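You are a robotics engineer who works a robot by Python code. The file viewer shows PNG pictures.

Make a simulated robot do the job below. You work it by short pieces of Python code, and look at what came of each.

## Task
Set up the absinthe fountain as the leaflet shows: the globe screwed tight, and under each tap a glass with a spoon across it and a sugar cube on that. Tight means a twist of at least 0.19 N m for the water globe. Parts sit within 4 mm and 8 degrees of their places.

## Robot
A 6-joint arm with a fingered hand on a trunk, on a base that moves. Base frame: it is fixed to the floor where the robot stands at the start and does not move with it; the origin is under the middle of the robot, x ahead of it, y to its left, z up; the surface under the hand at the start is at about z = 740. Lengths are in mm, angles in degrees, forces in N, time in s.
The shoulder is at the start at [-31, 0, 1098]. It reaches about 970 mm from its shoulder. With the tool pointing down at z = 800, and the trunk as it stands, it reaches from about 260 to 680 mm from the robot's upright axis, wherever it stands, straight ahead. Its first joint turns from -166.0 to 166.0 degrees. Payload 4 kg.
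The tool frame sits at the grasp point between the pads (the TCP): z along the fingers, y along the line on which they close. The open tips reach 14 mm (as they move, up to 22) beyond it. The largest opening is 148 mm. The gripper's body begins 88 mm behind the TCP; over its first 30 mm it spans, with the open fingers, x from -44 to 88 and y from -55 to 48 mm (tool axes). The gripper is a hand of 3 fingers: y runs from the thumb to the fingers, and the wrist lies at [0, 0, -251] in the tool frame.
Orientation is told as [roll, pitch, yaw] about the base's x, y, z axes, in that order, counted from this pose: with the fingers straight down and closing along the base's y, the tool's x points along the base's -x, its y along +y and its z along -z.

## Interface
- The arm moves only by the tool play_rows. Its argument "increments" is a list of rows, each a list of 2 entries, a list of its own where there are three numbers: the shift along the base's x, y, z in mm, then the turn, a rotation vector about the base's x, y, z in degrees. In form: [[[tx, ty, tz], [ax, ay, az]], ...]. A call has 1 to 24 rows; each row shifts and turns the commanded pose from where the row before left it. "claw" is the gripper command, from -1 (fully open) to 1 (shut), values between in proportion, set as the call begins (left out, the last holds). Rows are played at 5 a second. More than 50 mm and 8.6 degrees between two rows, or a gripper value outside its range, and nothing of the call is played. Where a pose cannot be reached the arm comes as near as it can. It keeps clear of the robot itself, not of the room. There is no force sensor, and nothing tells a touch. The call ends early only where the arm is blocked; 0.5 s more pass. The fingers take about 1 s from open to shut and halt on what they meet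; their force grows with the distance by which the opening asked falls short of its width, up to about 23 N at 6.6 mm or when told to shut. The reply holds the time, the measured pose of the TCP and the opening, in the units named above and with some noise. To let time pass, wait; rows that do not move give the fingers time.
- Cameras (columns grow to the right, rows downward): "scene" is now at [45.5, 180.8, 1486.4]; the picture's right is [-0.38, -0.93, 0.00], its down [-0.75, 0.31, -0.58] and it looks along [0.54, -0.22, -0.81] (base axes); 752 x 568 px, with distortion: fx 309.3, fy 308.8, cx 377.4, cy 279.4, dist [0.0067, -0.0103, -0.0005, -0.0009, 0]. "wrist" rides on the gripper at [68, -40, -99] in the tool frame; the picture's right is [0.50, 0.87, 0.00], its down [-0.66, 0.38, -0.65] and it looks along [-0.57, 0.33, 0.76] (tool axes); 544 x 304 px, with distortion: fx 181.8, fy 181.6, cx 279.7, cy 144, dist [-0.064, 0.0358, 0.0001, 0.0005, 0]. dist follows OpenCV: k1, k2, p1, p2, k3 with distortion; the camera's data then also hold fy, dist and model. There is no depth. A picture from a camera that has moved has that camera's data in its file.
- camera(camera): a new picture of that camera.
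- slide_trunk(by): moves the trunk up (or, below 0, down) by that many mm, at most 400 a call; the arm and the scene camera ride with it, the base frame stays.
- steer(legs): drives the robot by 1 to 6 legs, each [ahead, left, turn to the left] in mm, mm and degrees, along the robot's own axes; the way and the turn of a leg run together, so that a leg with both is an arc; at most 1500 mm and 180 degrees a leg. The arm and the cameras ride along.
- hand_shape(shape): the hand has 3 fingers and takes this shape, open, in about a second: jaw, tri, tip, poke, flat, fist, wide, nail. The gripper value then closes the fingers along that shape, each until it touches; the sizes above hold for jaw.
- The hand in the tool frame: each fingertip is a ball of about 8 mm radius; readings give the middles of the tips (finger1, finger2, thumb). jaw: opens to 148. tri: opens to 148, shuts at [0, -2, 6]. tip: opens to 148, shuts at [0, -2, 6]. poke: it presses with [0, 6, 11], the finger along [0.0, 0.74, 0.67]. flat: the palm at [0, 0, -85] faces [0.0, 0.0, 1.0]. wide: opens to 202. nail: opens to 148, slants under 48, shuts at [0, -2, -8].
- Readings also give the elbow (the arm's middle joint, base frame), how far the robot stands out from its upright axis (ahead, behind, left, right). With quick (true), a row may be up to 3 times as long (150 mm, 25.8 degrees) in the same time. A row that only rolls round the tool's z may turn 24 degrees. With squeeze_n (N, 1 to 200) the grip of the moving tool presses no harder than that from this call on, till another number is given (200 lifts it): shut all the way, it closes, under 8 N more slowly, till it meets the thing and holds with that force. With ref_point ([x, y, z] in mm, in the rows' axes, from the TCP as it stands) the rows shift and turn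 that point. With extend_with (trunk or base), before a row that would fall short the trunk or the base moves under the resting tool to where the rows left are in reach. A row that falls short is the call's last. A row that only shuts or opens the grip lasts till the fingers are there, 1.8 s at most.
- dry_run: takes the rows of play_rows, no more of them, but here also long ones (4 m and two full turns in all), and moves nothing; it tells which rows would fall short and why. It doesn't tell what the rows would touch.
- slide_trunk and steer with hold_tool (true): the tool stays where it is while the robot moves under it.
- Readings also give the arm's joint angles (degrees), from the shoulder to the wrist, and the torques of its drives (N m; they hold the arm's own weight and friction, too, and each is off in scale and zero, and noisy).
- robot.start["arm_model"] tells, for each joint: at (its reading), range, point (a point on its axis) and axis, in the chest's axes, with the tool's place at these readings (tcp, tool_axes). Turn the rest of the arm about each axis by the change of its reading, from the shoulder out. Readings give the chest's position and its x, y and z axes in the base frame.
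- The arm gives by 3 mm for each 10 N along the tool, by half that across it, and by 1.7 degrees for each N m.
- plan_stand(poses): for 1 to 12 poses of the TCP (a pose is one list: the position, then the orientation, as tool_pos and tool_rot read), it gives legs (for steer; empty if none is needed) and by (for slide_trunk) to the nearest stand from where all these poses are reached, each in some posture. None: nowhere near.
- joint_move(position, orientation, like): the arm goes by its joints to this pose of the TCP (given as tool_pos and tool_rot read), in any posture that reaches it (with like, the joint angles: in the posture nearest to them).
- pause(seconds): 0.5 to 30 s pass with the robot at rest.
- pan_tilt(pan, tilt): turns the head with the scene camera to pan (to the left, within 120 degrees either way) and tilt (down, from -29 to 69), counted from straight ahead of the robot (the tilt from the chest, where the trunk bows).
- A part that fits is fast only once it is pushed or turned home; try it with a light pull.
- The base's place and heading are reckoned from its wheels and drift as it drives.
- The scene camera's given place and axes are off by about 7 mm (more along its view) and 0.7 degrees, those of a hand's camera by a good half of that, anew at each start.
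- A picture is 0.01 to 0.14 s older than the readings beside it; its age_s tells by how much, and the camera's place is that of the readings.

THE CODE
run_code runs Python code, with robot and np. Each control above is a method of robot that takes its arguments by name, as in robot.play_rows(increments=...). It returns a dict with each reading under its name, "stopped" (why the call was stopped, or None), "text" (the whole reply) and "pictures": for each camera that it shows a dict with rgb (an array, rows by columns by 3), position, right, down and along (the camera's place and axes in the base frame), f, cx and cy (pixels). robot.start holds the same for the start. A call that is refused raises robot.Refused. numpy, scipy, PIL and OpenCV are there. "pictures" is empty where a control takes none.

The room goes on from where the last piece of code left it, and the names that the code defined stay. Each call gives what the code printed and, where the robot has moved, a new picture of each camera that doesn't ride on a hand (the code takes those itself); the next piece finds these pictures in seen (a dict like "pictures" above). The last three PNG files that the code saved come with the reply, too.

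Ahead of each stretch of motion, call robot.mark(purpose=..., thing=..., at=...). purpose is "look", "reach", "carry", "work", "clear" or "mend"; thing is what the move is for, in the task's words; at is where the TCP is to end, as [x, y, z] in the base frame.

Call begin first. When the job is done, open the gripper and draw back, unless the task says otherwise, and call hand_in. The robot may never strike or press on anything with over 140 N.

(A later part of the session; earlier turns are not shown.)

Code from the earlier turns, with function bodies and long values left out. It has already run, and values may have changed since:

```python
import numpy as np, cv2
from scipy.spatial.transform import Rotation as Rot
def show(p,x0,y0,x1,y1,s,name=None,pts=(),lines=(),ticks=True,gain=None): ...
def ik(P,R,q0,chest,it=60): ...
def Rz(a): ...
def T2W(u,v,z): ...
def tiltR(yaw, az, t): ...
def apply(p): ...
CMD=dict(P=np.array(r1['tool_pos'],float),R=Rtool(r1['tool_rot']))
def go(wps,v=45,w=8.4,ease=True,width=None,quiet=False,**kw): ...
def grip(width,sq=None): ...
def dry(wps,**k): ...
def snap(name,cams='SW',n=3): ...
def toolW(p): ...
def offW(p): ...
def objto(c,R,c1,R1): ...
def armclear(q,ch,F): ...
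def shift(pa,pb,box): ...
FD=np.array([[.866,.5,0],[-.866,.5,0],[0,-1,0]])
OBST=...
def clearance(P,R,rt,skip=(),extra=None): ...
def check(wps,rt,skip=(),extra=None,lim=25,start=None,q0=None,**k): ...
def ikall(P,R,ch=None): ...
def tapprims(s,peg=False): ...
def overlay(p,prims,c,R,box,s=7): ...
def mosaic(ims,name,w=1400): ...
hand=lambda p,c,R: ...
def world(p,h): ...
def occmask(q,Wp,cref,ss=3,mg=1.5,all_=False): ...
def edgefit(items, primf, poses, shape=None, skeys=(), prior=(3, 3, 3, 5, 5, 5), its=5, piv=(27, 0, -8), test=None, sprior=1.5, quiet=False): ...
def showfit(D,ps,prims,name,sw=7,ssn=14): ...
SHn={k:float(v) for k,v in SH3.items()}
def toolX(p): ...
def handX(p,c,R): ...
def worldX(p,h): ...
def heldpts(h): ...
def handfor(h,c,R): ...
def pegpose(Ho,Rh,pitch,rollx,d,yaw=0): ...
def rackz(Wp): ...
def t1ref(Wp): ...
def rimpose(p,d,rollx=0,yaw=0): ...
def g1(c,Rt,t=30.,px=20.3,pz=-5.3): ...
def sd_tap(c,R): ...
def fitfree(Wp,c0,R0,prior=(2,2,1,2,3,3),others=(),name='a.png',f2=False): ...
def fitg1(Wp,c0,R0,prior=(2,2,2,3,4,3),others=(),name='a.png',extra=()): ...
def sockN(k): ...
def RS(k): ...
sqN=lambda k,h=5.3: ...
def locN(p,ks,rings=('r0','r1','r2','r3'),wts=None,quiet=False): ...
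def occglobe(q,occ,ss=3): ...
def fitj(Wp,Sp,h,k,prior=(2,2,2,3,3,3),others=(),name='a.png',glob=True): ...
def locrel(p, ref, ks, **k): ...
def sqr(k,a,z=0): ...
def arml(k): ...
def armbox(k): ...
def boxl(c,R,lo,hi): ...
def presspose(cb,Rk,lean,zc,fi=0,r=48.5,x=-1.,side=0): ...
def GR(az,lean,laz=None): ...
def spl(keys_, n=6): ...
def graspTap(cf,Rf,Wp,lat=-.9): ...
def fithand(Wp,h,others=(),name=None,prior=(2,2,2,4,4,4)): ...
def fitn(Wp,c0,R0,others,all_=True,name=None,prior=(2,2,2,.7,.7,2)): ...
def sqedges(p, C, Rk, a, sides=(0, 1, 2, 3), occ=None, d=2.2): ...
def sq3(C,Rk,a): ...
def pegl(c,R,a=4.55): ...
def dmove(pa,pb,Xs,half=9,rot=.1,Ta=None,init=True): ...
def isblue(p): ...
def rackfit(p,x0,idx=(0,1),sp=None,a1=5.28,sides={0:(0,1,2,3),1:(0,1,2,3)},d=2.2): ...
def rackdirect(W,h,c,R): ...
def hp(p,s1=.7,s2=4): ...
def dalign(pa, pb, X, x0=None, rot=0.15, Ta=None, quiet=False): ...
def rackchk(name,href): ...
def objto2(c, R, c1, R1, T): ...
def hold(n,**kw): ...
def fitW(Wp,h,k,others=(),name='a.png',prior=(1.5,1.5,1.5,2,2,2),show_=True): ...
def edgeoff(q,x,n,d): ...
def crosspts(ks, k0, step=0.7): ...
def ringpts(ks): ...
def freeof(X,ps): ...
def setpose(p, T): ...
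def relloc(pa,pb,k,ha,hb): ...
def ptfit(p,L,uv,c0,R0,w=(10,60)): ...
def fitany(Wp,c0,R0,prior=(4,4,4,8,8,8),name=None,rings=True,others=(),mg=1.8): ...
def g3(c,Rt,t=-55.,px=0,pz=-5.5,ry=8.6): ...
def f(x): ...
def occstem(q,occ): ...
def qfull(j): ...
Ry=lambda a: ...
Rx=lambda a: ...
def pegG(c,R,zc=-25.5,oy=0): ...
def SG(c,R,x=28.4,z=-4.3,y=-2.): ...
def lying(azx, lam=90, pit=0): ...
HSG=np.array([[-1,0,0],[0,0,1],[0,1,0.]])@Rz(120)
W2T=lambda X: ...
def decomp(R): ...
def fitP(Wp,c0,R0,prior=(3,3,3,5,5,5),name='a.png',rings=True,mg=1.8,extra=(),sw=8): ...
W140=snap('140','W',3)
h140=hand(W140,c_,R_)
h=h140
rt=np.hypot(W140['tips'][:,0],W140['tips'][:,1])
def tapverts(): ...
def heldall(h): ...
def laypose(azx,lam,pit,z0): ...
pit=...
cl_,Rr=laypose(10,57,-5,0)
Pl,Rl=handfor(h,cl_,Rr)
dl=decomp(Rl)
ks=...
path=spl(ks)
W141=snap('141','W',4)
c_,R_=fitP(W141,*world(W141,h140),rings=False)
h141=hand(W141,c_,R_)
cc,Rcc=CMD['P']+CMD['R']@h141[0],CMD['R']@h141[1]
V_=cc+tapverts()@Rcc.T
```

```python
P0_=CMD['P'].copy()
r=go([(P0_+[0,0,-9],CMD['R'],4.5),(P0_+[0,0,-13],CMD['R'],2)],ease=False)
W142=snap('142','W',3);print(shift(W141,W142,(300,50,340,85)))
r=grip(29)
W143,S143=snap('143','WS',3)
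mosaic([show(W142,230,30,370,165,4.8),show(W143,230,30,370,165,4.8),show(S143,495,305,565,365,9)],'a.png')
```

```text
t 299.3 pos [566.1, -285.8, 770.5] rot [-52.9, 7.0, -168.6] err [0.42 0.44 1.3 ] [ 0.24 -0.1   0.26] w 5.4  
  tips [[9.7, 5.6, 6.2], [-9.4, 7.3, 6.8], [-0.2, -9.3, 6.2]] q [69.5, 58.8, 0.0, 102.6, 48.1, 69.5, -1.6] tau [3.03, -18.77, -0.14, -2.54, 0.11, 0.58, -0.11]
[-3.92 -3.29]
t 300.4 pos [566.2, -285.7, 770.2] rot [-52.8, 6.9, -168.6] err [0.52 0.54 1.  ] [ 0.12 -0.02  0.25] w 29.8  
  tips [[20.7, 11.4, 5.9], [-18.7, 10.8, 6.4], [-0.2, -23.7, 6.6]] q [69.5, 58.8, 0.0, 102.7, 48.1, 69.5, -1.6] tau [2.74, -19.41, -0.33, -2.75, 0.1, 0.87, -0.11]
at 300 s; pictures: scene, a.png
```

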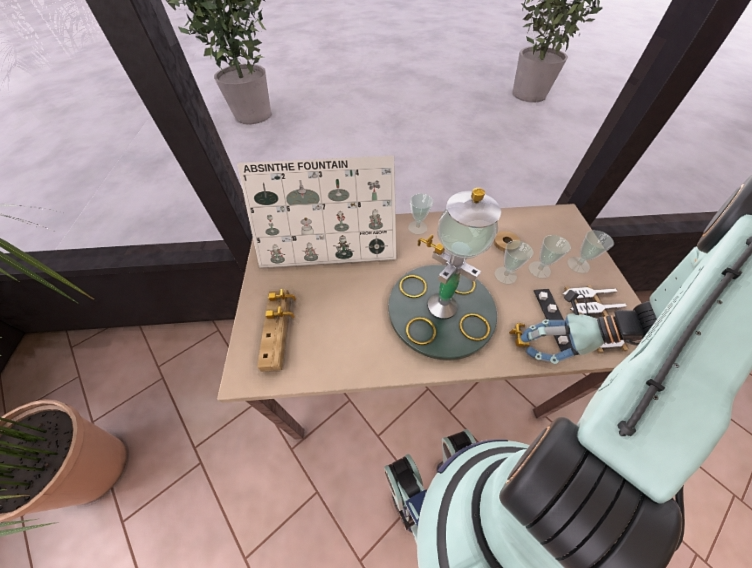

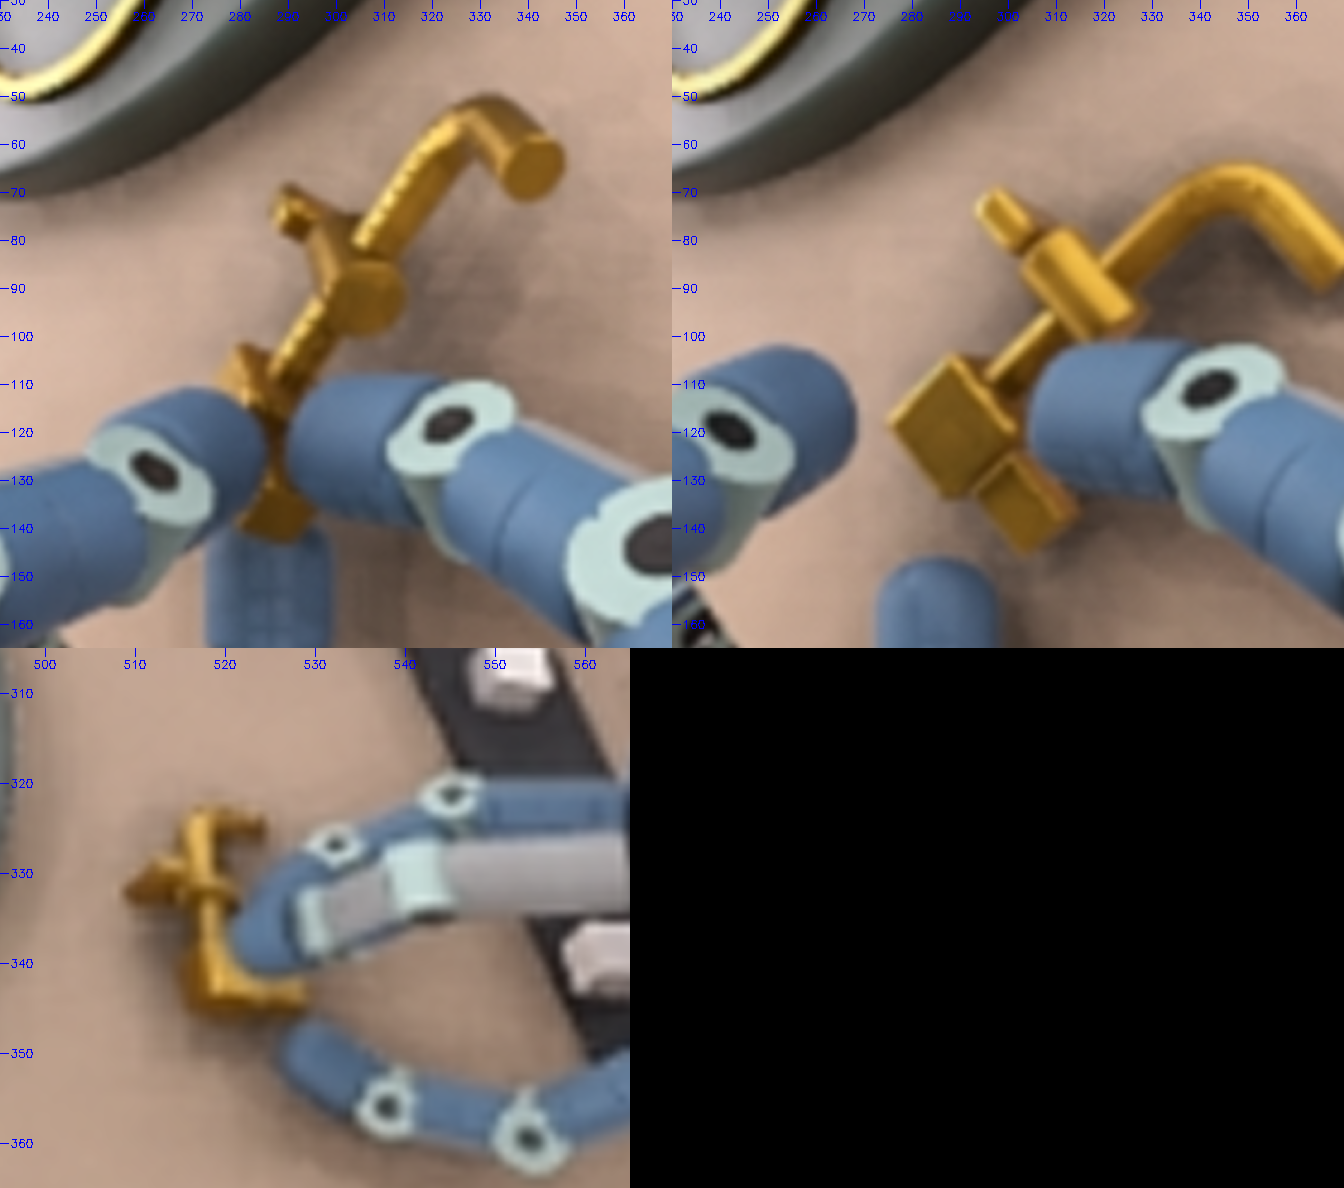

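```python
W143b=snap('143b','W',10);W143b['nom']=W143['nom'];apply(W143b)
Rl0=lying(10);c0=T2W(448,-430,748)
c0,R0=ptfit(W143b,[[0,-7.5,-8],[0,-4.5,-23],[28.4,-5,-4],[28.4,-9.7,9],[55.6,0,-28]],np.array([[287.5,119],[302.5,135],[314,88],[299,75],[368,86]]),c0,Rl0,w=(4,6))
c5,R5=fitP(W143b,c0,R0,rings=False,name=None)
ps,s5=edgefit([(W143b,0,occmask(W143b,W143b,c5,mg=1.8,all_=True))],lambda s:tapprims(s,True),[(c5,R5)],SHn,skeys=('bh','pl','pw','bw','pz','v0','v1','h1','sz','hw'),prior=(2,2,2,3,3,3),test=lambda ci,co:(ci>45)&(ci-co>25),piv=(25,0,-8),sprior=1.2)
print({k:round(float(v),2) for k,v in s5.items()})
showfit(edgefit.D,ps,tapprims(s5,True),'a.png',sw=10)
c5b,R5b=ps[0];print(c5-offW(W143b),c5b-offW(W143b),R5.round(2),R5b.round(2))
```

```text
ptfit [ 0.9  0.3 -1.1 -0.8 -1.   1.   0.7  0.3  0.5 -0.6]
 d [ 0. -0.  0.  0. -0.  0.] sd [0.04 0.16 0.05 0.65 0.11 0.45]
 n [335] rms 0.58
 tips in tap [[20.5, -12.9, -20.5], [-18.3, -7.4, -24.8], [-6.5, -30.5, 4.5]]
 d [-0.05  0.37  0.49  0.41 -0.58  0.71] sd [0.05 0.29 0.12 0.79 0.18 0.63]
 n [336] rms 0.41
{'bw': 7.61, 'bh': 16.26, 'pz': -7.12, 'pr': 3.3, 'vx': 28.36, 'vr': 5.47, 'v0': -13.86, 'v1': 2.48, 'hw': 10.44, 'ht': 2.44, 'h0': 4.93, 'h1': 11.44, 'sx': 55.57, 'br': 9.29, 'sz': -28.83, 'pw': 4.73, 'pl': 14.51}
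[ 564.65 -263.26  753.09] [ 564.5  -263.05  753.15] [[ 0.99 -0.07 -0.09]
 [ 0.1   0.26  0.96]
 [-0.05 -0.96  0.26]] [[ 0.99 -0.08 -0.1 ]
 [ 0.12  0.26  0.96]
 [-0.05 -0.96  0.27]]
at 300 s; pictures: a.png
```

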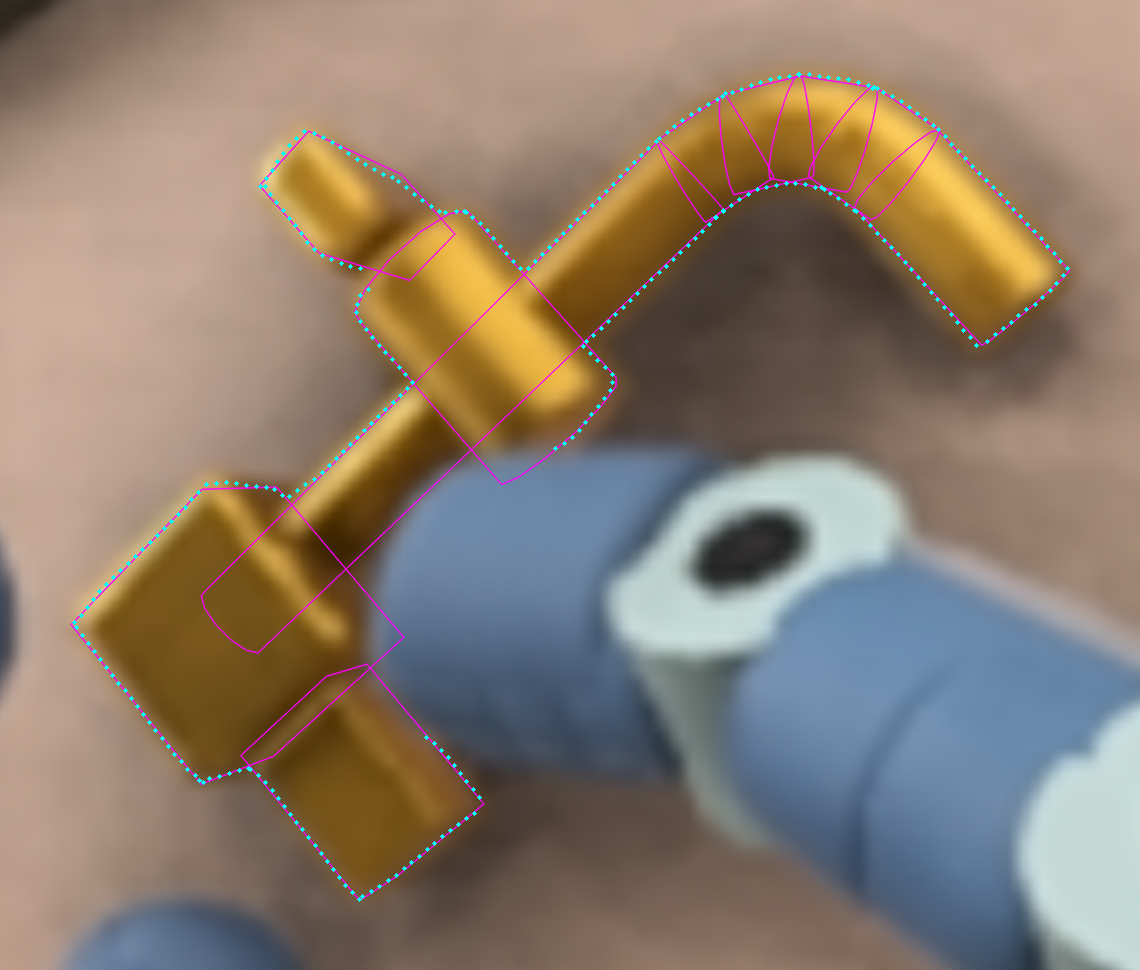

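```python
SHo=dict(SHn);SHs=dict(s5)
for k in ('pz','v0','v1','h0','h1','sz'): SHs[k]=s5[k]+.45
SHs['bh']=s5['bh']-.45;SHs['v1']=3.5;print({k:round(float(v),2) for k,v in SHs.items()})
cc=c5-offW(W143b)+(c5-W143b['position'])/np.linalg.norm(c5-W143b['position'])*2.2;Rcc=R5;print(cc)
OBST['L']=sd_tap(cc,Rcc)
def SGv(c,R,x=29.7,z=-3.0,zt=756.):
    azx=np.degrees(np.arctan2(R[1,0],R[0,0]));Rl=lying(azx);P=c+R@[x,0,z];P[2]=zt;return P,Rl@HSG
Ps,Rs_=SGv(cc,Rcc);ds=decomp(Rs_@np.eye(3));print(Ps,ds,decomp(CMD['R']),ikall(Ps,Rs_))
d0=decomp(CMD['R']);azp=ds[0]
B1=CMD['P']-CMD['R'][:,2]*12+[0,0,9]
ks=[(CMD['P'],*d0),(B1,d0[0]-2,d0[1]-2,d0[2]),(B1+[6,6,22],d0[0]-22,36,272),(Ps+[-2,-3,42],azp+12,10,272),(Ps+[0,0,26],azp,0,272)]
path=spl(ks)
q=check(path[:12],22.5,lim=35,v=12,w=6);q=check(path[8:],30,lim=35,start=path[7],q0=q);print(q);dry(path)
```

```text
{'bw': 7.61, 'bh': 15.81, 'pz': -6.67, 'pr': 3.3, 'vx': 28.36, 'vr': 5.47, 'v0': -13.41, 'v1': 3.5, 'hw': 10.44, 'ht': 2.44, 'h0': 5.38, 'h1': 11.89, 'sx': 55.57, 'br': 9.29, 'sz': -28.38, 'pw': 4.73, 'pl': 14.51}
[ 563.71 -262.3   751.35]
[ 593.48 -262.09  756.  ] (np.float64(155.9916240758675), np.float64(0.0), np.float64(95.99162407586748)) (np.float64(104.56330262303169), np.float64(52.99635335414765), np.float64(275.96493251295476)) [ 44.  38. 124.  29.  13. -12.]
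rows 7 ikerr 0.0 armclear 240 qmin [ 67.  43. 103.  47.  53.   0.] qmax [ 70.  57. 115.  49.  69.  23.] maxstep 2.8
   {'table': (16.6, 'f2tip', [566.0, -293.0, 779.0]), 'tray': (29.2, 'f1prox', [566.0, -293.0, 779.0]), 'L': (14.1, 'f2tip', [566.0, -293.0, 779.0])}
rows 16 ikerr 0.0 armclear 87 qmin [ 44.  34. 109.  24.  15. -42.] qmax [ 69.  50. 125.  49.  63.  22.] maxstep 7.5
   {'table': (28.3, 'f2tip', [593.0, -262.0, 782.0]), 'base': (30.1, 'f1tip', [593.0, -262.0, 782.0]), 'L': (14.3, 'f3tip', [593.0, -262.0, 782.0])}
[ 44.03  34.34   0.   125.04  23.76  15.49  -6.88]
every row is in reach
fingertips at the last pose, as now bent (base frame): [[612.0, -248.0, 776.0], [596.0, -284.0, 776.0], [572.0, -253.0, 776.0]]
at 300 s; pictures: scene
```

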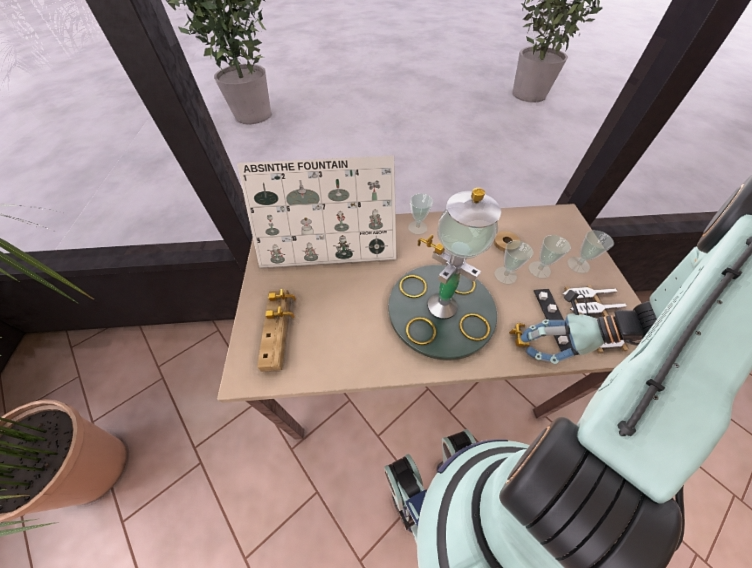

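```python
import inspect
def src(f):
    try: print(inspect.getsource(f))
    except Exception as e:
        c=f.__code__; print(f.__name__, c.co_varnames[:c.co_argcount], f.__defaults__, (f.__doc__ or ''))
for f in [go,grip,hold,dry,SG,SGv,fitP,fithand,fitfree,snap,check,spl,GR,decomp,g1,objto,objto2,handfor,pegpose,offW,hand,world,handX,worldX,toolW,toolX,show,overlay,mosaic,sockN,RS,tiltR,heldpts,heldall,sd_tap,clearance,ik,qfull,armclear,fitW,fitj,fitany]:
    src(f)
print(HSG); print(SHn); print(SHs)
print(len(path), path[0], path[-1])
print(cc,Rcc,Ps,Rs_)
```

```text
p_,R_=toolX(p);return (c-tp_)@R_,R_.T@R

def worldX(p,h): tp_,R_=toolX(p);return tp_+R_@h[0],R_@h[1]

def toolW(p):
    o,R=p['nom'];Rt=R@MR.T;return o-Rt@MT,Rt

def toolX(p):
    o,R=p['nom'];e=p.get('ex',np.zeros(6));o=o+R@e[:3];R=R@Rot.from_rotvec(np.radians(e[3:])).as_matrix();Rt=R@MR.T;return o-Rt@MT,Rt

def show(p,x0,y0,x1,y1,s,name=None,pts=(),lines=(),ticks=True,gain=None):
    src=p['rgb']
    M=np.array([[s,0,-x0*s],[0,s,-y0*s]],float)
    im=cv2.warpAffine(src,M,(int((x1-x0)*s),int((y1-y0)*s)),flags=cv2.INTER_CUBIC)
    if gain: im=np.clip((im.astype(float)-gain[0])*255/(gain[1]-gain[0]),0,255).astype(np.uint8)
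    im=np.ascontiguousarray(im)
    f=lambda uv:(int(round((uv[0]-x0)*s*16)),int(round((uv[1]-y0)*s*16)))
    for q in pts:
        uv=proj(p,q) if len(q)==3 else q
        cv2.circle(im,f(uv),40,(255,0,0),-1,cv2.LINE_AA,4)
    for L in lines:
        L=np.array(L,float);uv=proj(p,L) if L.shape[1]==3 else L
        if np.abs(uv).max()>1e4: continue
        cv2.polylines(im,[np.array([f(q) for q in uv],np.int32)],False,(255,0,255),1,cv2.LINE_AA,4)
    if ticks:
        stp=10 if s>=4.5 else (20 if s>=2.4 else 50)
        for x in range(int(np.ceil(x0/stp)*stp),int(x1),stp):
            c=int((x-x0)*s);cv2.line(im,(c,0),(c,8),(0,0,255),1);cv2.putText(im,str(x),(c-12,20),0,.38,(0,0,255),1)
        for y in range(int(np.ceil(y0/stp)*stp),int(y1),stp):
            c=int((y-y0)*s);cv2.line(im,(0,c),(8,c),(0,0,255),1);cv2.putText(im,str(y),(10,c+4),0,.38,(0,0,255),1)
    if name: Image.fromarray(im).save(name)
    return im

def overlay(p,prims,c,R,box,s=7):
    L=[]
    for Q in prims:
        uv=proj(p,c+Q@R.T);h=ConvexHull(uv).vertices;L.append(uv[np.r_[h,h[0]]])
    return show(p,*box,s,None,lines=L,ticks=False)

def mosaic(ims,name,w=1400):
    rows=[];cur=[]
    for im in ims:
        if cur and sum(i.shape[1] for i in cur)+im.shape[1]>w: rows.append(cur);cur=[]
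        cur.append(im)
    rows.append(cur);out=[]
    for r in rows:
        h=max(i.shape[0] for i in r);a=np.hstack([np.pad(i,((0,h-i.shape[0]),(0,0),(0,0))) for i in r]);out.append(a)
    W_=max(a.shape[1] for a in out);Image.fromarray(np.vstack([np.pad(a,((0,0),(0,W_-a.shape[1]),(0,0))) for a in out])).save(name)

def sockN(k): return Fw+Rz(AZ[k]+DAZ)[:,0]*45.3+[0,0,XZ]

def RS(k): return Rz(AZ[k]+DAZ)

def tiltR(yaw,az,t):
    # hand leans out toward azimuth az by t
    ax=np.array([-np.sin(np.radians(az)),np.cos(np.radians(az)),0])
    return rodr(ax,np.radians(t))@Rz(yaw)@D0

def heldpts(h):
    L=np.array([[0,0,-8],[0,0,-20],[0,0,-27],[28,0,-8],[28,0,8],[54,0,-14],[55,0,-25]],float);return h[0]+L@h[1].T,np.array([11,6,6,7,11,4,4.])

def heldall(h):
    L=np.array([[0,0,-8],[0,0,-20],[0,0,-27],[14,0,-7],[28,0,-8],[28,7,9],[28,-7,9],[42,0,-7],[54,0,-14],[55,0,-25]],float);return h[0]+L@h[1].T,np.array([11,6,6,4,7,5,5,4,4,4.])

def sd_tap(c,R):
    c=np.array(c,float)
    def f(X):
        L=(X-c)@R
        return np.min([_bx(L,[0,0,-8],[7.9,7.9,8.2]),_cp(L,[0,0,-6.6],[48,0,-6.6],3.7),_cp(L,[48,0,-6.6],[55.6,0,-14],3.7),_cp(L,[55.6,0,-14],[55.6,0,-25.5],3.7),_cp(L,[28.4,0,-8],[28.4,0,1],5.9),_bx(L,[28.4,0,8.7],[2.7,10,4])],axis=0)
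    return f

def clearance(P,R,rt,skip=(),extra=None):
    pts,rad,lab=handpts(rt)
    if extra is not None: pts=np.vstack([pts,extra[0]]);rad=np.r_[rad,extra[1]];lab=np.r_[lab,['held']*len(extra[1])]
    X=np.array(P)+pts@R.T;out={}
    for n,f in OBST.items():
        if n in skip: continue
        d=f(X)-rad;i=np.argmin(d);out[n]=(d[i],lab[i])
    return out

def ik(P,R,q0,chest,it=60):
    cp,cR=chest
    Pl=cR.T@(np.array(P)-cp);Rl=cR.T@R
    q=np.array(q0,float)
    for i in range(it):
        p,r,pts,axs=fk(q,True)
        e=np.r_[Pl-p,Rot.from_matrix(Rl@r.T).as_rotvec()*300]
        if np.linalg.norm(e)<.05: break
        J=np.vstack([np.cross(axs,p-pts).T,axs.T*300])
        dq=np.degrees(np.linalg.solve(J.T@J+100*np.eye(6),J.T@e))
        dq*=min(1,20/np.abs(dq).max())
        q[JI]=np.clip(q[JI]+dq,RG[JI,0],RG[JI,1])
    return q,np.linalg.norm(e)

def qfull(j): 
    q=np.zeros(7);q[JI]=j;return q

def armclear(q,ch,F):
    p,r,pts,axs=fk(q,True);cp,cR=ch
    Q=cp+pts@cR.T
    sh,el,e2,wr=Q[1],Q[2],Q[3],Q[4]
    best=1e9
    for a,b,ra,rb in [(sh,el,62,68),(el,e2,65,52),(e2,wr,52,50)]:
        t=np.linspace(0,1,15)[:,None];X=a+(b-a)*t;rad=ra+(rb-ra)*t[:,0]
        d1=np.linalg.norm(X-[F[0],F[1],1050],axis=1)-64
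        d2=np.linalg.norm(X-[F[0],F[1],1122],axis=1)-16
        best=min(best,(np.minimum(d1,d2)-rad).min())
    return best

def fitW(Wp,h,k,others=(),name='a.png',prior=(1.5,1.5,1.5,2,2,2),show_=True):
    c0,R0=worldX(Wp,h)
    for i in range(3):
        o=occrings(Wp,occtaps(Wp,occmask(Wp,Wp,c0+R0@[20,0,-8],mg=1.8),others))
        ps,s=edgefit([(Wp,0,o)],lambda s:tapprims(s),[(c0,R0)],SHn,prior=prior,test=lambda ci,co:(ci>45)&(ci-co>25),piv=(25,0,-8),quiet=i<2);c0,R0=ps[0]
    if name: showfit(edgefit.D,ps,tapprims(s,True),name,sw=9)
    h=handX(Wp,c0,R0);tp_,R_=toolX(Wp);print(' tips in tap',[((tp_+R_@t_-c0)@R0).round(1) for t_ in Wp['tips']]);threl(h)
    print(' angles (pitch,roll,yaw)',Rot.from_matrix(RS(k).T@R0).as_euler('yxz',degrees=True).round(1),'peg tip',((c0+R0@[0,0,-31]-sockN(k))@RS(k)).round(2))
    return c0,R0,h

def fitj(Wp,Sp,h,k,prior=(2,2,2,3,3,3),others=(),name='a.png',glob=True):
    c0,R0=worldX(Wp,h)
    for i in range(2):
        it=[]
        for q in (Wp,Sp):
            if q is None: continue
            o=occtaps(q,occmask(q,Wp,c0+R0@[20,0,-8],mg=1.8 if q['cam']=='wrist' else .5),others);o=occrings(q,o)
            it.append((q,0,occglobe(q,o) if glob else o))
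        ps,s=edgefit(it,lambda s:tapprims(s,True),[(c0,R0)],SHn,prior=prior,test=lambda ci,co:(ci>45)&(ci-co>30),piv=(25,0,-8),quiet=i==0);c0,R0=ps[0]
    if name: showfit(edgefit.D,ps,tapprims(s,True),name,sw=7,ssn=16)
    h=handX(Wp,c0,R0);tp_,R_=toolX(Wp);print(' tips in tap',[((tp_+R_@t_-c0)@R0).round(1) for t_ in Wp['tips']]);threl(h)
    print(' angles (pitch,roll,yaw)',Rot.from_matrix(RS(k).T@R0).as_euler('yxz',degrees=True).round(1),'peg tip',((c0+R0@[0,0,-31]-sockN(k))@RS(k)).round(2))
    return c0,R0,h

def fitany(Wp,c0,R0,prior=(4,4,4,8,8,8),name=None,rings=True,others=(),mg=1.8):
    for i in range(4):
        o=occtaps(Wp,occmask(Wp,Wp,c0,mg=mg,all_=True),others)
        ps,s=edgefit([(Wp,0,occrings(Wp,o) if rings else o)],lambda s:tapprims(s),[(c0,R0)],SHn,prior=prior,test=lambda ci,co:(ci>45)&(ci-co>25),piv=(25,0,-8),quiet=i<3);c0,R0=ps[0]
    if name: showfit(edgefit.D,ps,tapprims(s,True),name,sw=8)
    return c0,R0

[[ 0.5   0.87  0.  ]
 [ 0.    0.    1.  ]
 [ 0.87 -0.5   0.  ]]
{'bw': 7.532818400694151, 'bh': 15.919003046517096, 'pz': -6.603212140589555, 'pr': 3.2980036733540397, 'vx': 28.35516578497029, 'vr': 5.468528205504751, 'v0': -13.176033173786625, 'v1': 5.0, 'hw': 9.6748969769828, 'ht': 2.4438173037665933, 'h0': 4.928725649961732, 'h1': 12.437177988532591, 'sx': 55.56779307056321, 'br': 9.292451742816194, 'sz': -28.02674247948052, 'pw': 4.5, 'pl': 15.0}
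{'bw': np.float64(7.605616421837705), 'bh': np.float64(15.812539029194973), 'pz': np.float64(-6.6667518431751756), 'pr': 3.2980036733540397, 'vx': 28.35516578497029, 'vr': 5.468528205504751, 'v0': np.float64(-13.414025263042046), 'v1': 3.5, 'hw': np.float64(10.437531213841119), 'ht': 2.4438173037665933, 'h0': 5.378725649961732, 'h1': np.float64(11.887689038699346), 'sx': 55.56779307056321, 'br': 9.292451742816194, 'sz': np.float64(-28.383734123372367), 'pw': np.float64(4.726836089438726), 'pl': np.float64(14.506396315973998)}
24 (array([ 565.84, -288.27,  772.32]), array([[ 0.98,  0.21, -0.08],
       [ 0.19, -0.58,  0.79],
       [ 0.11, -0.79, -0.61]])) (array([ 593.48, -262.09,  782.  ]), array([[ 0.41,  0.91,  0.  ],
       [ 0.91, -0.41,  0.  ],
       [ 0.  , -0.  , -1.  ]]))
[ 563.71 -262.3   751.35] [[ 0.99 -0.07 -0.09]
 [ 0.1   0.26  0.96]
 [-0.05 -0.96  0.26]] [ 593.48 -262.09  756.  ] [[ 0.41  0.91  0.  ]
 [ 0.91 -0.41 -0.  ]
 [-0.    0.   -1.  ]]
at 300 s; pictures: none, as the robot has not moved
```

```python
robot.mark(purpose='mend',thing='tap 2',at=Ps.round().tolist())
go(path,width=44)
W144=snap('144','W')
c144,R144=fitP(W144,cc,Rcc,rings=False,prior=(3,3,1,4,4,5),name='a.png')
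print(c144,R144,offW(W144),W144['tips'])
show(W144,0,0,544,304,2.5,'b.png')
```

```text
t 304.5 pos [595.4, -261.3, 782.1] rot [-0.3, -0.2, -114.3] err [1.92 0.74 0.1 ] [-0.11  0.34 -0.29] w 44.1  
  tips [[26.0, 15.1, 5.7], [-26.2, 14.8, 6.0], [-0.1, -30.5, 6.0]] q [44.0, 34.3, 0.0, 124.8, 22.7, 15.8, -5.6] tau [2.2, -16.89, -0.01, -2.61, -0.12, 0.1, -0.08]
 d [-0. -0.  0.  0.  0.  0.] sd [0.05 0.34 0.32 0.57 0.17 0.25]
 n [220] rms 0.55
 tips in tap [[54.1, -22.7, 16.3], [27.1, -30.6, -27.7], [1.6, -21.0, 16.9]]
[ 565.23 -260.22  751.77] [[ 0.99 -0.05 -0.1 ]
 [ 0.11  0.19  0.97]
 [-0.03 -0.98  0.2 ]] [ 0.45  2.01 -0.51] [[ 26.   15.1   5.7]
 [-26.2  14.8   6. ]
 [ -0.1 -30.5   6. ]]
at 304 s; pictures: scene, a.png, b.png
```

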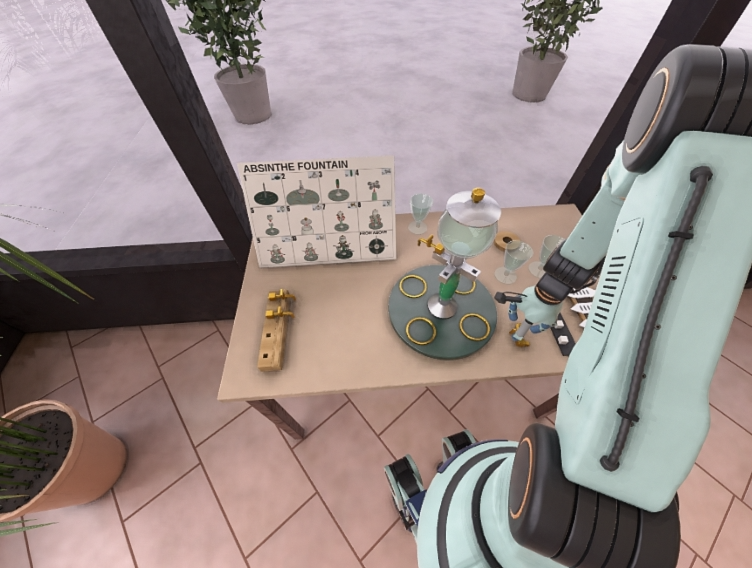

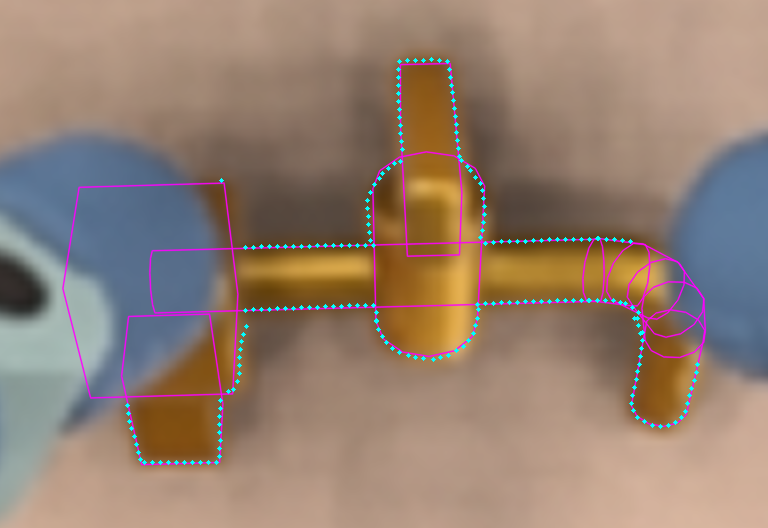

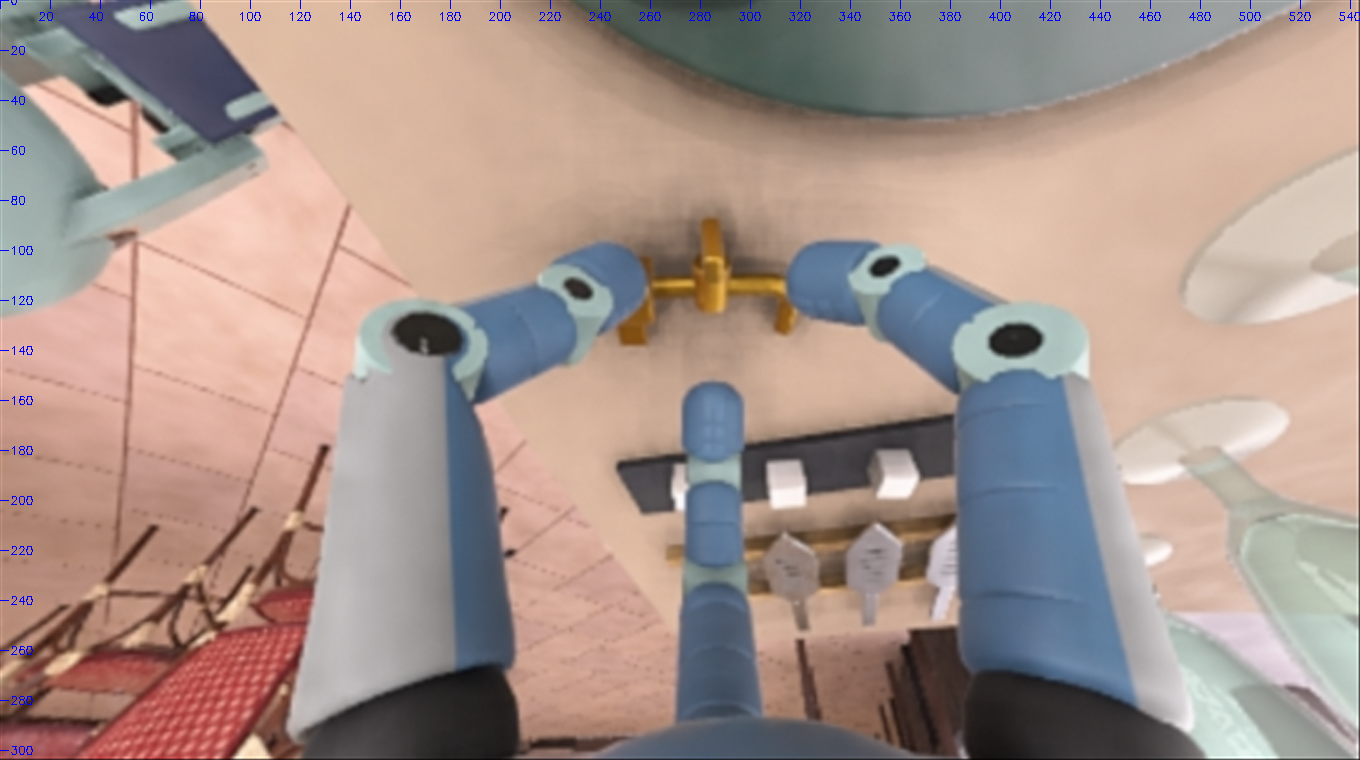

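```python
Pn,Rn=SGv(c144,R144)
print(Pn,Ps,decomp(Rn),decomp(Rs_),decomp(toolW(W144)[1]))
f=sd_tap(c144,R144)
for r in [30,27,24,21,19,18,17,16,15]:
    T=np.array([Pn+Rn@(FD[i]*r+[0,0,6]) for i in range(3)])
    print(r,f(T).round(1),[((t-c144)@R144).round(1).tolist() for t in T])
```

```text
[ 595.04 -259.8   756.  ] [ 593.48 -262.09  756.  ] (np.float64(156.47564647981795), np.float64(0.0), np.float64(96.47564647981795)) (np.float64(155.9916240758675), np.float64(0.0), np.float64(95.99162407586748)) (np.float64(155.61756772786825), np.float64(0.379459619732317), np.float64(18.88126149101274))
30 [16.4 19.2 11.3] [[55.7, 2.5, 11.8], [29.7, -5.6, -32.5], [3.7, 4.0, 11.5]]
27 [14.1 16.2  9.8] [[53.1, 2.3, 10.3], [29.7, -5.0, -29.5], [6.3, 3.6, 10.0]]
24 [12.1 13.3  8.5] [[50.5, 2.1, 8.8], [29.7, -4.4, -26.6], [8.9, 3.3, 8.6]]
21 [10.4 10.3  7.8] [[47.9, 1.8, 7.3], [29.7, -3.8, -23.7], [11.5, 2.9, 7.1]]
19 [9.4 8.3 8. ] [[46.2, 1.7, 6.3], [29.7, -3.4, -21.7], [13.3, 2.6, 6.2]]
18 [8.9 7.3 8.3] [[45.3, 1.6, 5.9], [29.7, -3.2, -20.7], [14.1, 2.5, 5.7]]
17 [8.4 6.3 8.3] [[44.4, 1.6, 5.4], [29.7, -3.0, -19.7], [15.0, 2.4, 5.2]]
16 [7.9 5.3 7.4] [[43.6, 1.5, 4.9], [29.7, -2.8, -18.8], [15.9, 2.3, 4.7]]
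15 [7.4 4.3 6.4] [[42.7, 1.4, 4.4], [29.7, -2.6, -17.8], [16.7, 2.1, 4.2]]
at 304 s; pictures: none, as the robot has not moved
```

```python
Pc_=Pn-np.array([0.9,1.6,0]);Pc_[2]=756.2
robot.mark(purpose='mend',thing='tap 2',at=Pc_.round().tolist())
go([(Pc_,Rn)],v=10)
W145=snap('145','W')
c145,R145=fitP(W145,c144,R144,rings=False,prior=(2,2,1,3,3,3),name='a.png')
print(c145,offW(W145))
```

```text
t 305.6 pos [593.8, -261.9, 755.7] rot [-0.2, -0.2, -113.7] err [-0.38 -0.46 -0.5 ] [-0.15  0.25 -0.19] w 44.1  
  tips [[26.0, 15.1, 5.7], [-26.2, 14.8, 6.0], [-0.1, -30.5, 6.0]] q [43.6, 38.3, 0.0, 123.8, 27.3, 13.2, -10.4] tau [2.32, -17.19, -0.5, -2.81, 0.07, 0.02, -0.06]
 d [-0. -0.  0.  0.  0.  0.] sd [0.04 0.15 0.18 0.36 0.13 0.16]
 n [297] rms 0.42
 tips in tap [[54.5, 2.8, 11.2], [27.7, -5.4, -32.9], [1.9, 4.5, 11.5]]
[ 565.49 -260.58  752.72] [-0.27  0.99  0.25]
at 306 s; pictures: scene, a.png
```

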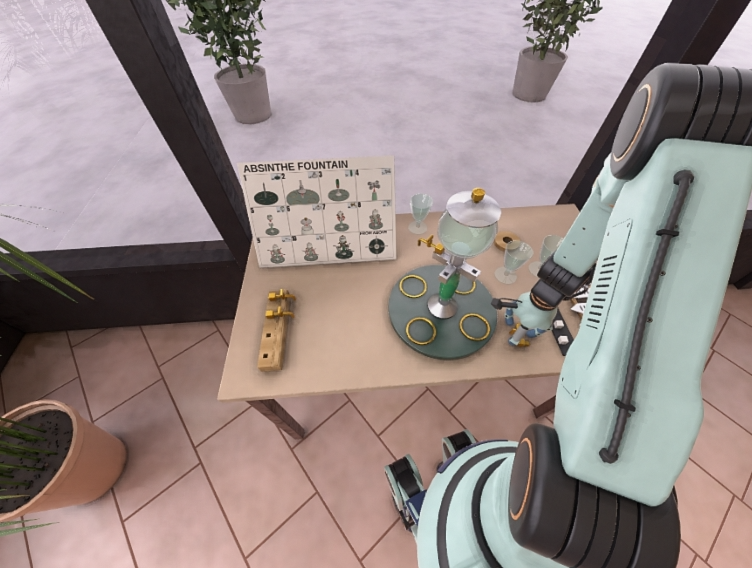

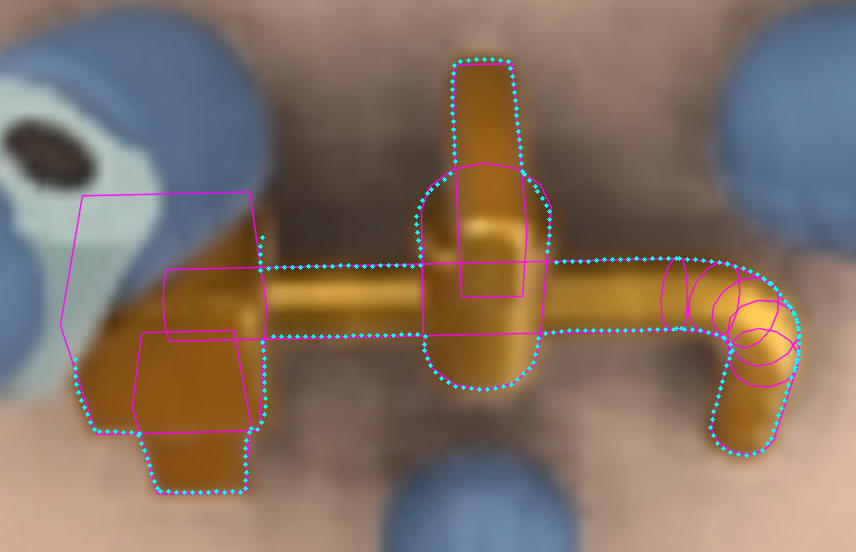

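```python
go([(CMD['P']+Rn@(HSG.T@[1.5,0,0]),Rn)],v=10)
hold(10,claw=1,squeeze_n=8)
W146=snap('146','W')
c146,R146=fitP(W146,c145,R145,rings=False,prior=(3,3,3,6,6,6),name='a.png')
h146=hand(W146,c146,R146);print(h146)
show(W146,190,60,390,190,6,'b.png')
```

```text
t 306.0 pos [594.8, -262.4, 756.3] rot [-0.2, -0.2, -113.7] err [-0.88 -1.16  0.1 ] [-0.15  0.25 -0.19] w 44.1  
  tips [[26.0, 15.1, 5.7], [-26.2, 14.8, 6.0], [-0.1, -30.5, 6.0]] q [43.5, 38.3, 0.0, 123.7, 27.1, 13.2, -10.2] tau [2.02, -16.25, -0.43, -3.03, -0.08, 0.1, -0.09]
t 309.0 pos [594.9, -262.4, 756.2] rot [-0.2, -0.2, -113.7] err [-0.78 -1.16  0.  ] [-0.15  0.25 -0.19] w 15.1  
  tips [[10.2, 5.7, 5.9], [-15.5, 8.5, 6.5], [0.1, -15.8, 6.3]] q [43.5, 38.3, 0.0, 123.7, 27.2, 13.2, -10.3] tau [2.2, -17.05, -0.62, -2.67, 0.02, 0.13, -0.11]
 d [ 0.    0.02 -0.01 -0.03  0.   -0.  ] sd [0.06 0.35 0.36 0.64 0.16 0.27]
 n [86] rms 0.51
 tips in tap [[40.2, 4.1, 3.9], [30.0, 0.3, -19.5], [16.6, 4.1, 5.8]]
(array([-13.67, -27.11,   3.72]), array([[ 0.49,  0.16,  0.85],
       [ 0.87, -0.06, -0.49],
       [-0.03,  0.98, -0.17]]))
at 309 s; pictures: scene, a.png, b.png
```

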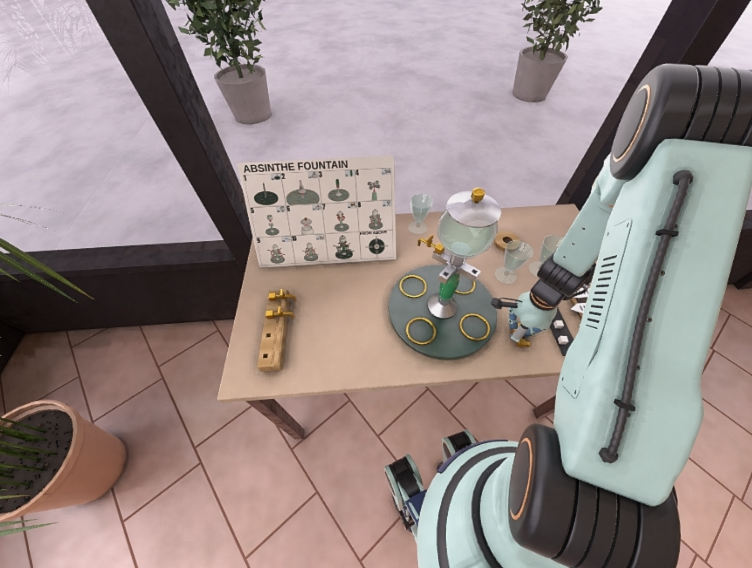

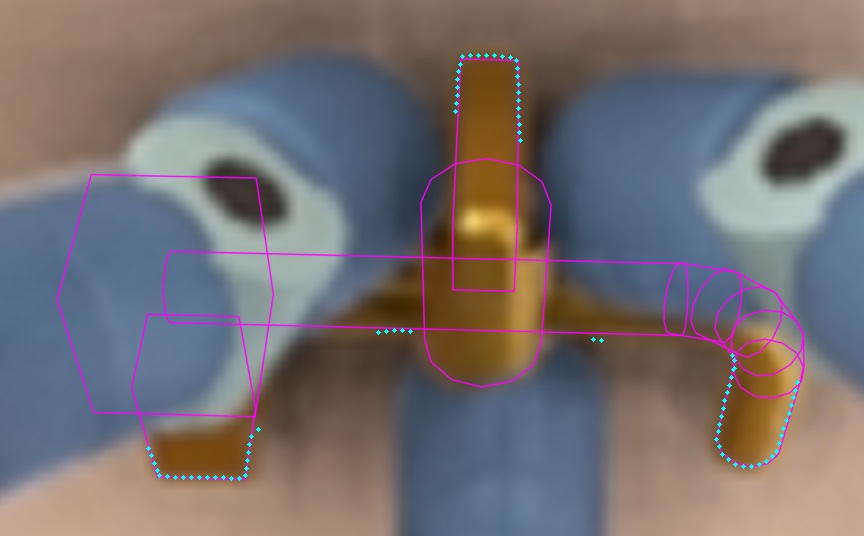

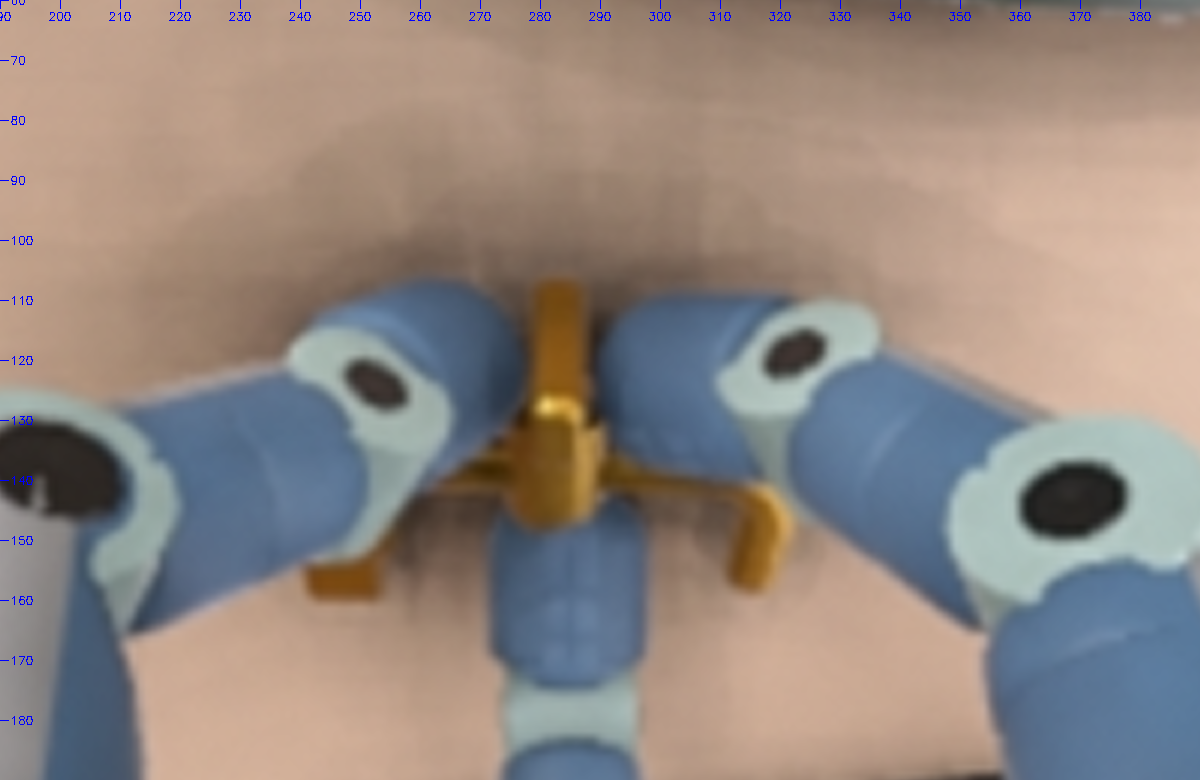

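```python
hold(1,claw=1,squeeze_n=16)
OBST.pop('L',None)
go([(CMD['P']+[0,0,30],Rn)],v=12)
W147=snap('147','W')
c147,R147=fitP(W147,*world(W147,h146),rings=False,prior=(3,3,3,6,6,6),name='a.png')
h147=hand(W147,c147,R147);print(h147)
show(W147,190,60,390,190,6,'b.png')
rt=np.hypot(W147['tips'][:,0],W147['tips'][:,1]);print(rt)
for dz in [0,2,4,6,8]:
  for dr in [0,5,10,20]:
    c_=sockN(3)+RS(3)@[dr,0,30.4+dz];P_,R_=handfor(h147,c_,RS(3))
    cle=clearance(P_,R_,rt,extra=None);print(dz,dr,P_.round(),{n:(round(float(d),1),str(l)) for n,(d,l) in cle.items() if d<25})
```

```text
t 309.6 pos [594.9, -262.4, 756.1] rot [-0.2, -0.2, -113.7] err [-0.78 -1.16 -0.1 ] [-0.15  0.25 -0.19] w 15.2  
  tips [[10.2, 5.7, 5.9], [-14.2, 8.2, 4.7], [-0.2, -14.4, 4.7]] q [43.5, 38.3, 0.0, 123.7, 27.2, 13.2, -10.3] tau [2.14, -16.65, -0.3, -2.5, 0.04, 0.04, -0.08]
t 310.9 pos [595.9, -260.5, 784.1] rot [-0.2, -0.2, -113.7] err [ 0.22  0.74 -2.1 ] [-0.15  0.25 -0.19] w 15.2  
  tips [[9.1, 4.7, 5.8], [-14.2, 8.2, 4.7], [-0.2, -14.4, 4.7]] q [43.8, 33.9, 0.0, 124.5, 21.6, 16.5, -4.9] tau [2.59, -16.18, -0.13, -3.42, -0.09, 0.14, -0.12]
 d [-0. -0.  0.  0. -0.  0.] sd [0.06 0.37 0.35 0.66 0.17 0.29]
 n [75] rms 0.32
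 tips in tap [[38.7, 4.2, 2.8], [30.1, -0.5, -18.6], [17.6, 2.7, 4.6]]
(array([-13.32, -27.18,   3.29]), array([[ 0.5 ,  0.15,  0.85],
       [ 0.87, -0.05, -0.5 ],
       [-0.03,  0.99, -0.15]]))
[10.24 16.4  14.4 ]
0 0 [690. -93. 980.] {'globe': (2.6, 'f3mid'), 'cross': (10.7, 'f2dist')}
0 5 [694. -95. 980.] {'globe': (5.5, 'f3prox'), 'cross': (15.6, 'f2dist')}
0 10 [699. -97. 980.] {'globe': (8.3, 'f3prox'), 'cross': (20.6, 'f2dist')}
0 20 [ 708. -101.  980.] {'globe': (14.4, 'f3prox')}
2 0 [690. -93. 982.] {'globe': (1.4, 'f3mid'), 'cross': (11.0, 'f2dist')}
2 5 [694. -95. 982.] {'globe': (4.3, 'f3prox'), 'cross': (15.9, 'f2dist')}
2 10 [699. -97. 982.] {'globe': (7.1, 'f3prox'), 'cross': (20.8, 'f2dist')}
2 20 [ 708. -101.  982.] {'globe': (13.3, 'f3prox')}
4 0 [690. -93. 984.] {'globe': (0.2, 'f3mid'), 'cross': (11.5, 'f2dist')}
4 5 [694. -95. 984.] {'globe': (3.1, 'f3prox'), 'cross': (16.3, 'f2dist')}
4 10 [699. -97. 984.] {'globe': (5.9, 'f3prox'), 'cross': (21.1, 'f2dist')}
4 20 [ 708. -101.  984.] {'globe': (12.2, 'f3prox')}
6 0 [690. -93. 986.] {'globe': (-1.0, 'f3mid'), 'cross': (12.0, 'f2dist')}
6 5 [694. -95. 986.] {'globe': (1.9, 'f3prox'), 'cross': (16.6, 'f2dist')}
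6 10 [699. -97. 986.] {'globe': (4.7, 'f3prox'), 'cross': (21.4, 'f2dist')}
6 20 [ 708. -101.  986.] {'globe': (11.3, 'f3prox')}
8 0 [690. -93. 988.] {'globe': (-2.2, 'f3mid'), 'cross': (12.6, 'f2dist')}
8 5 [694. -95. 988.] {'globe': (0.7, 'f3prox'), 'cross': (17.2, 'f2dist')}
8 10 [699. -97. 988.] {'globe': (3.6, 'f3prox'), 'cross': (21.8, 'f2dist')}
8 20 [ 708. -101.  988.] {'globe': (10.6, 'f3prox')}
at 311 s; pictures: scene, a.png, b.png
```

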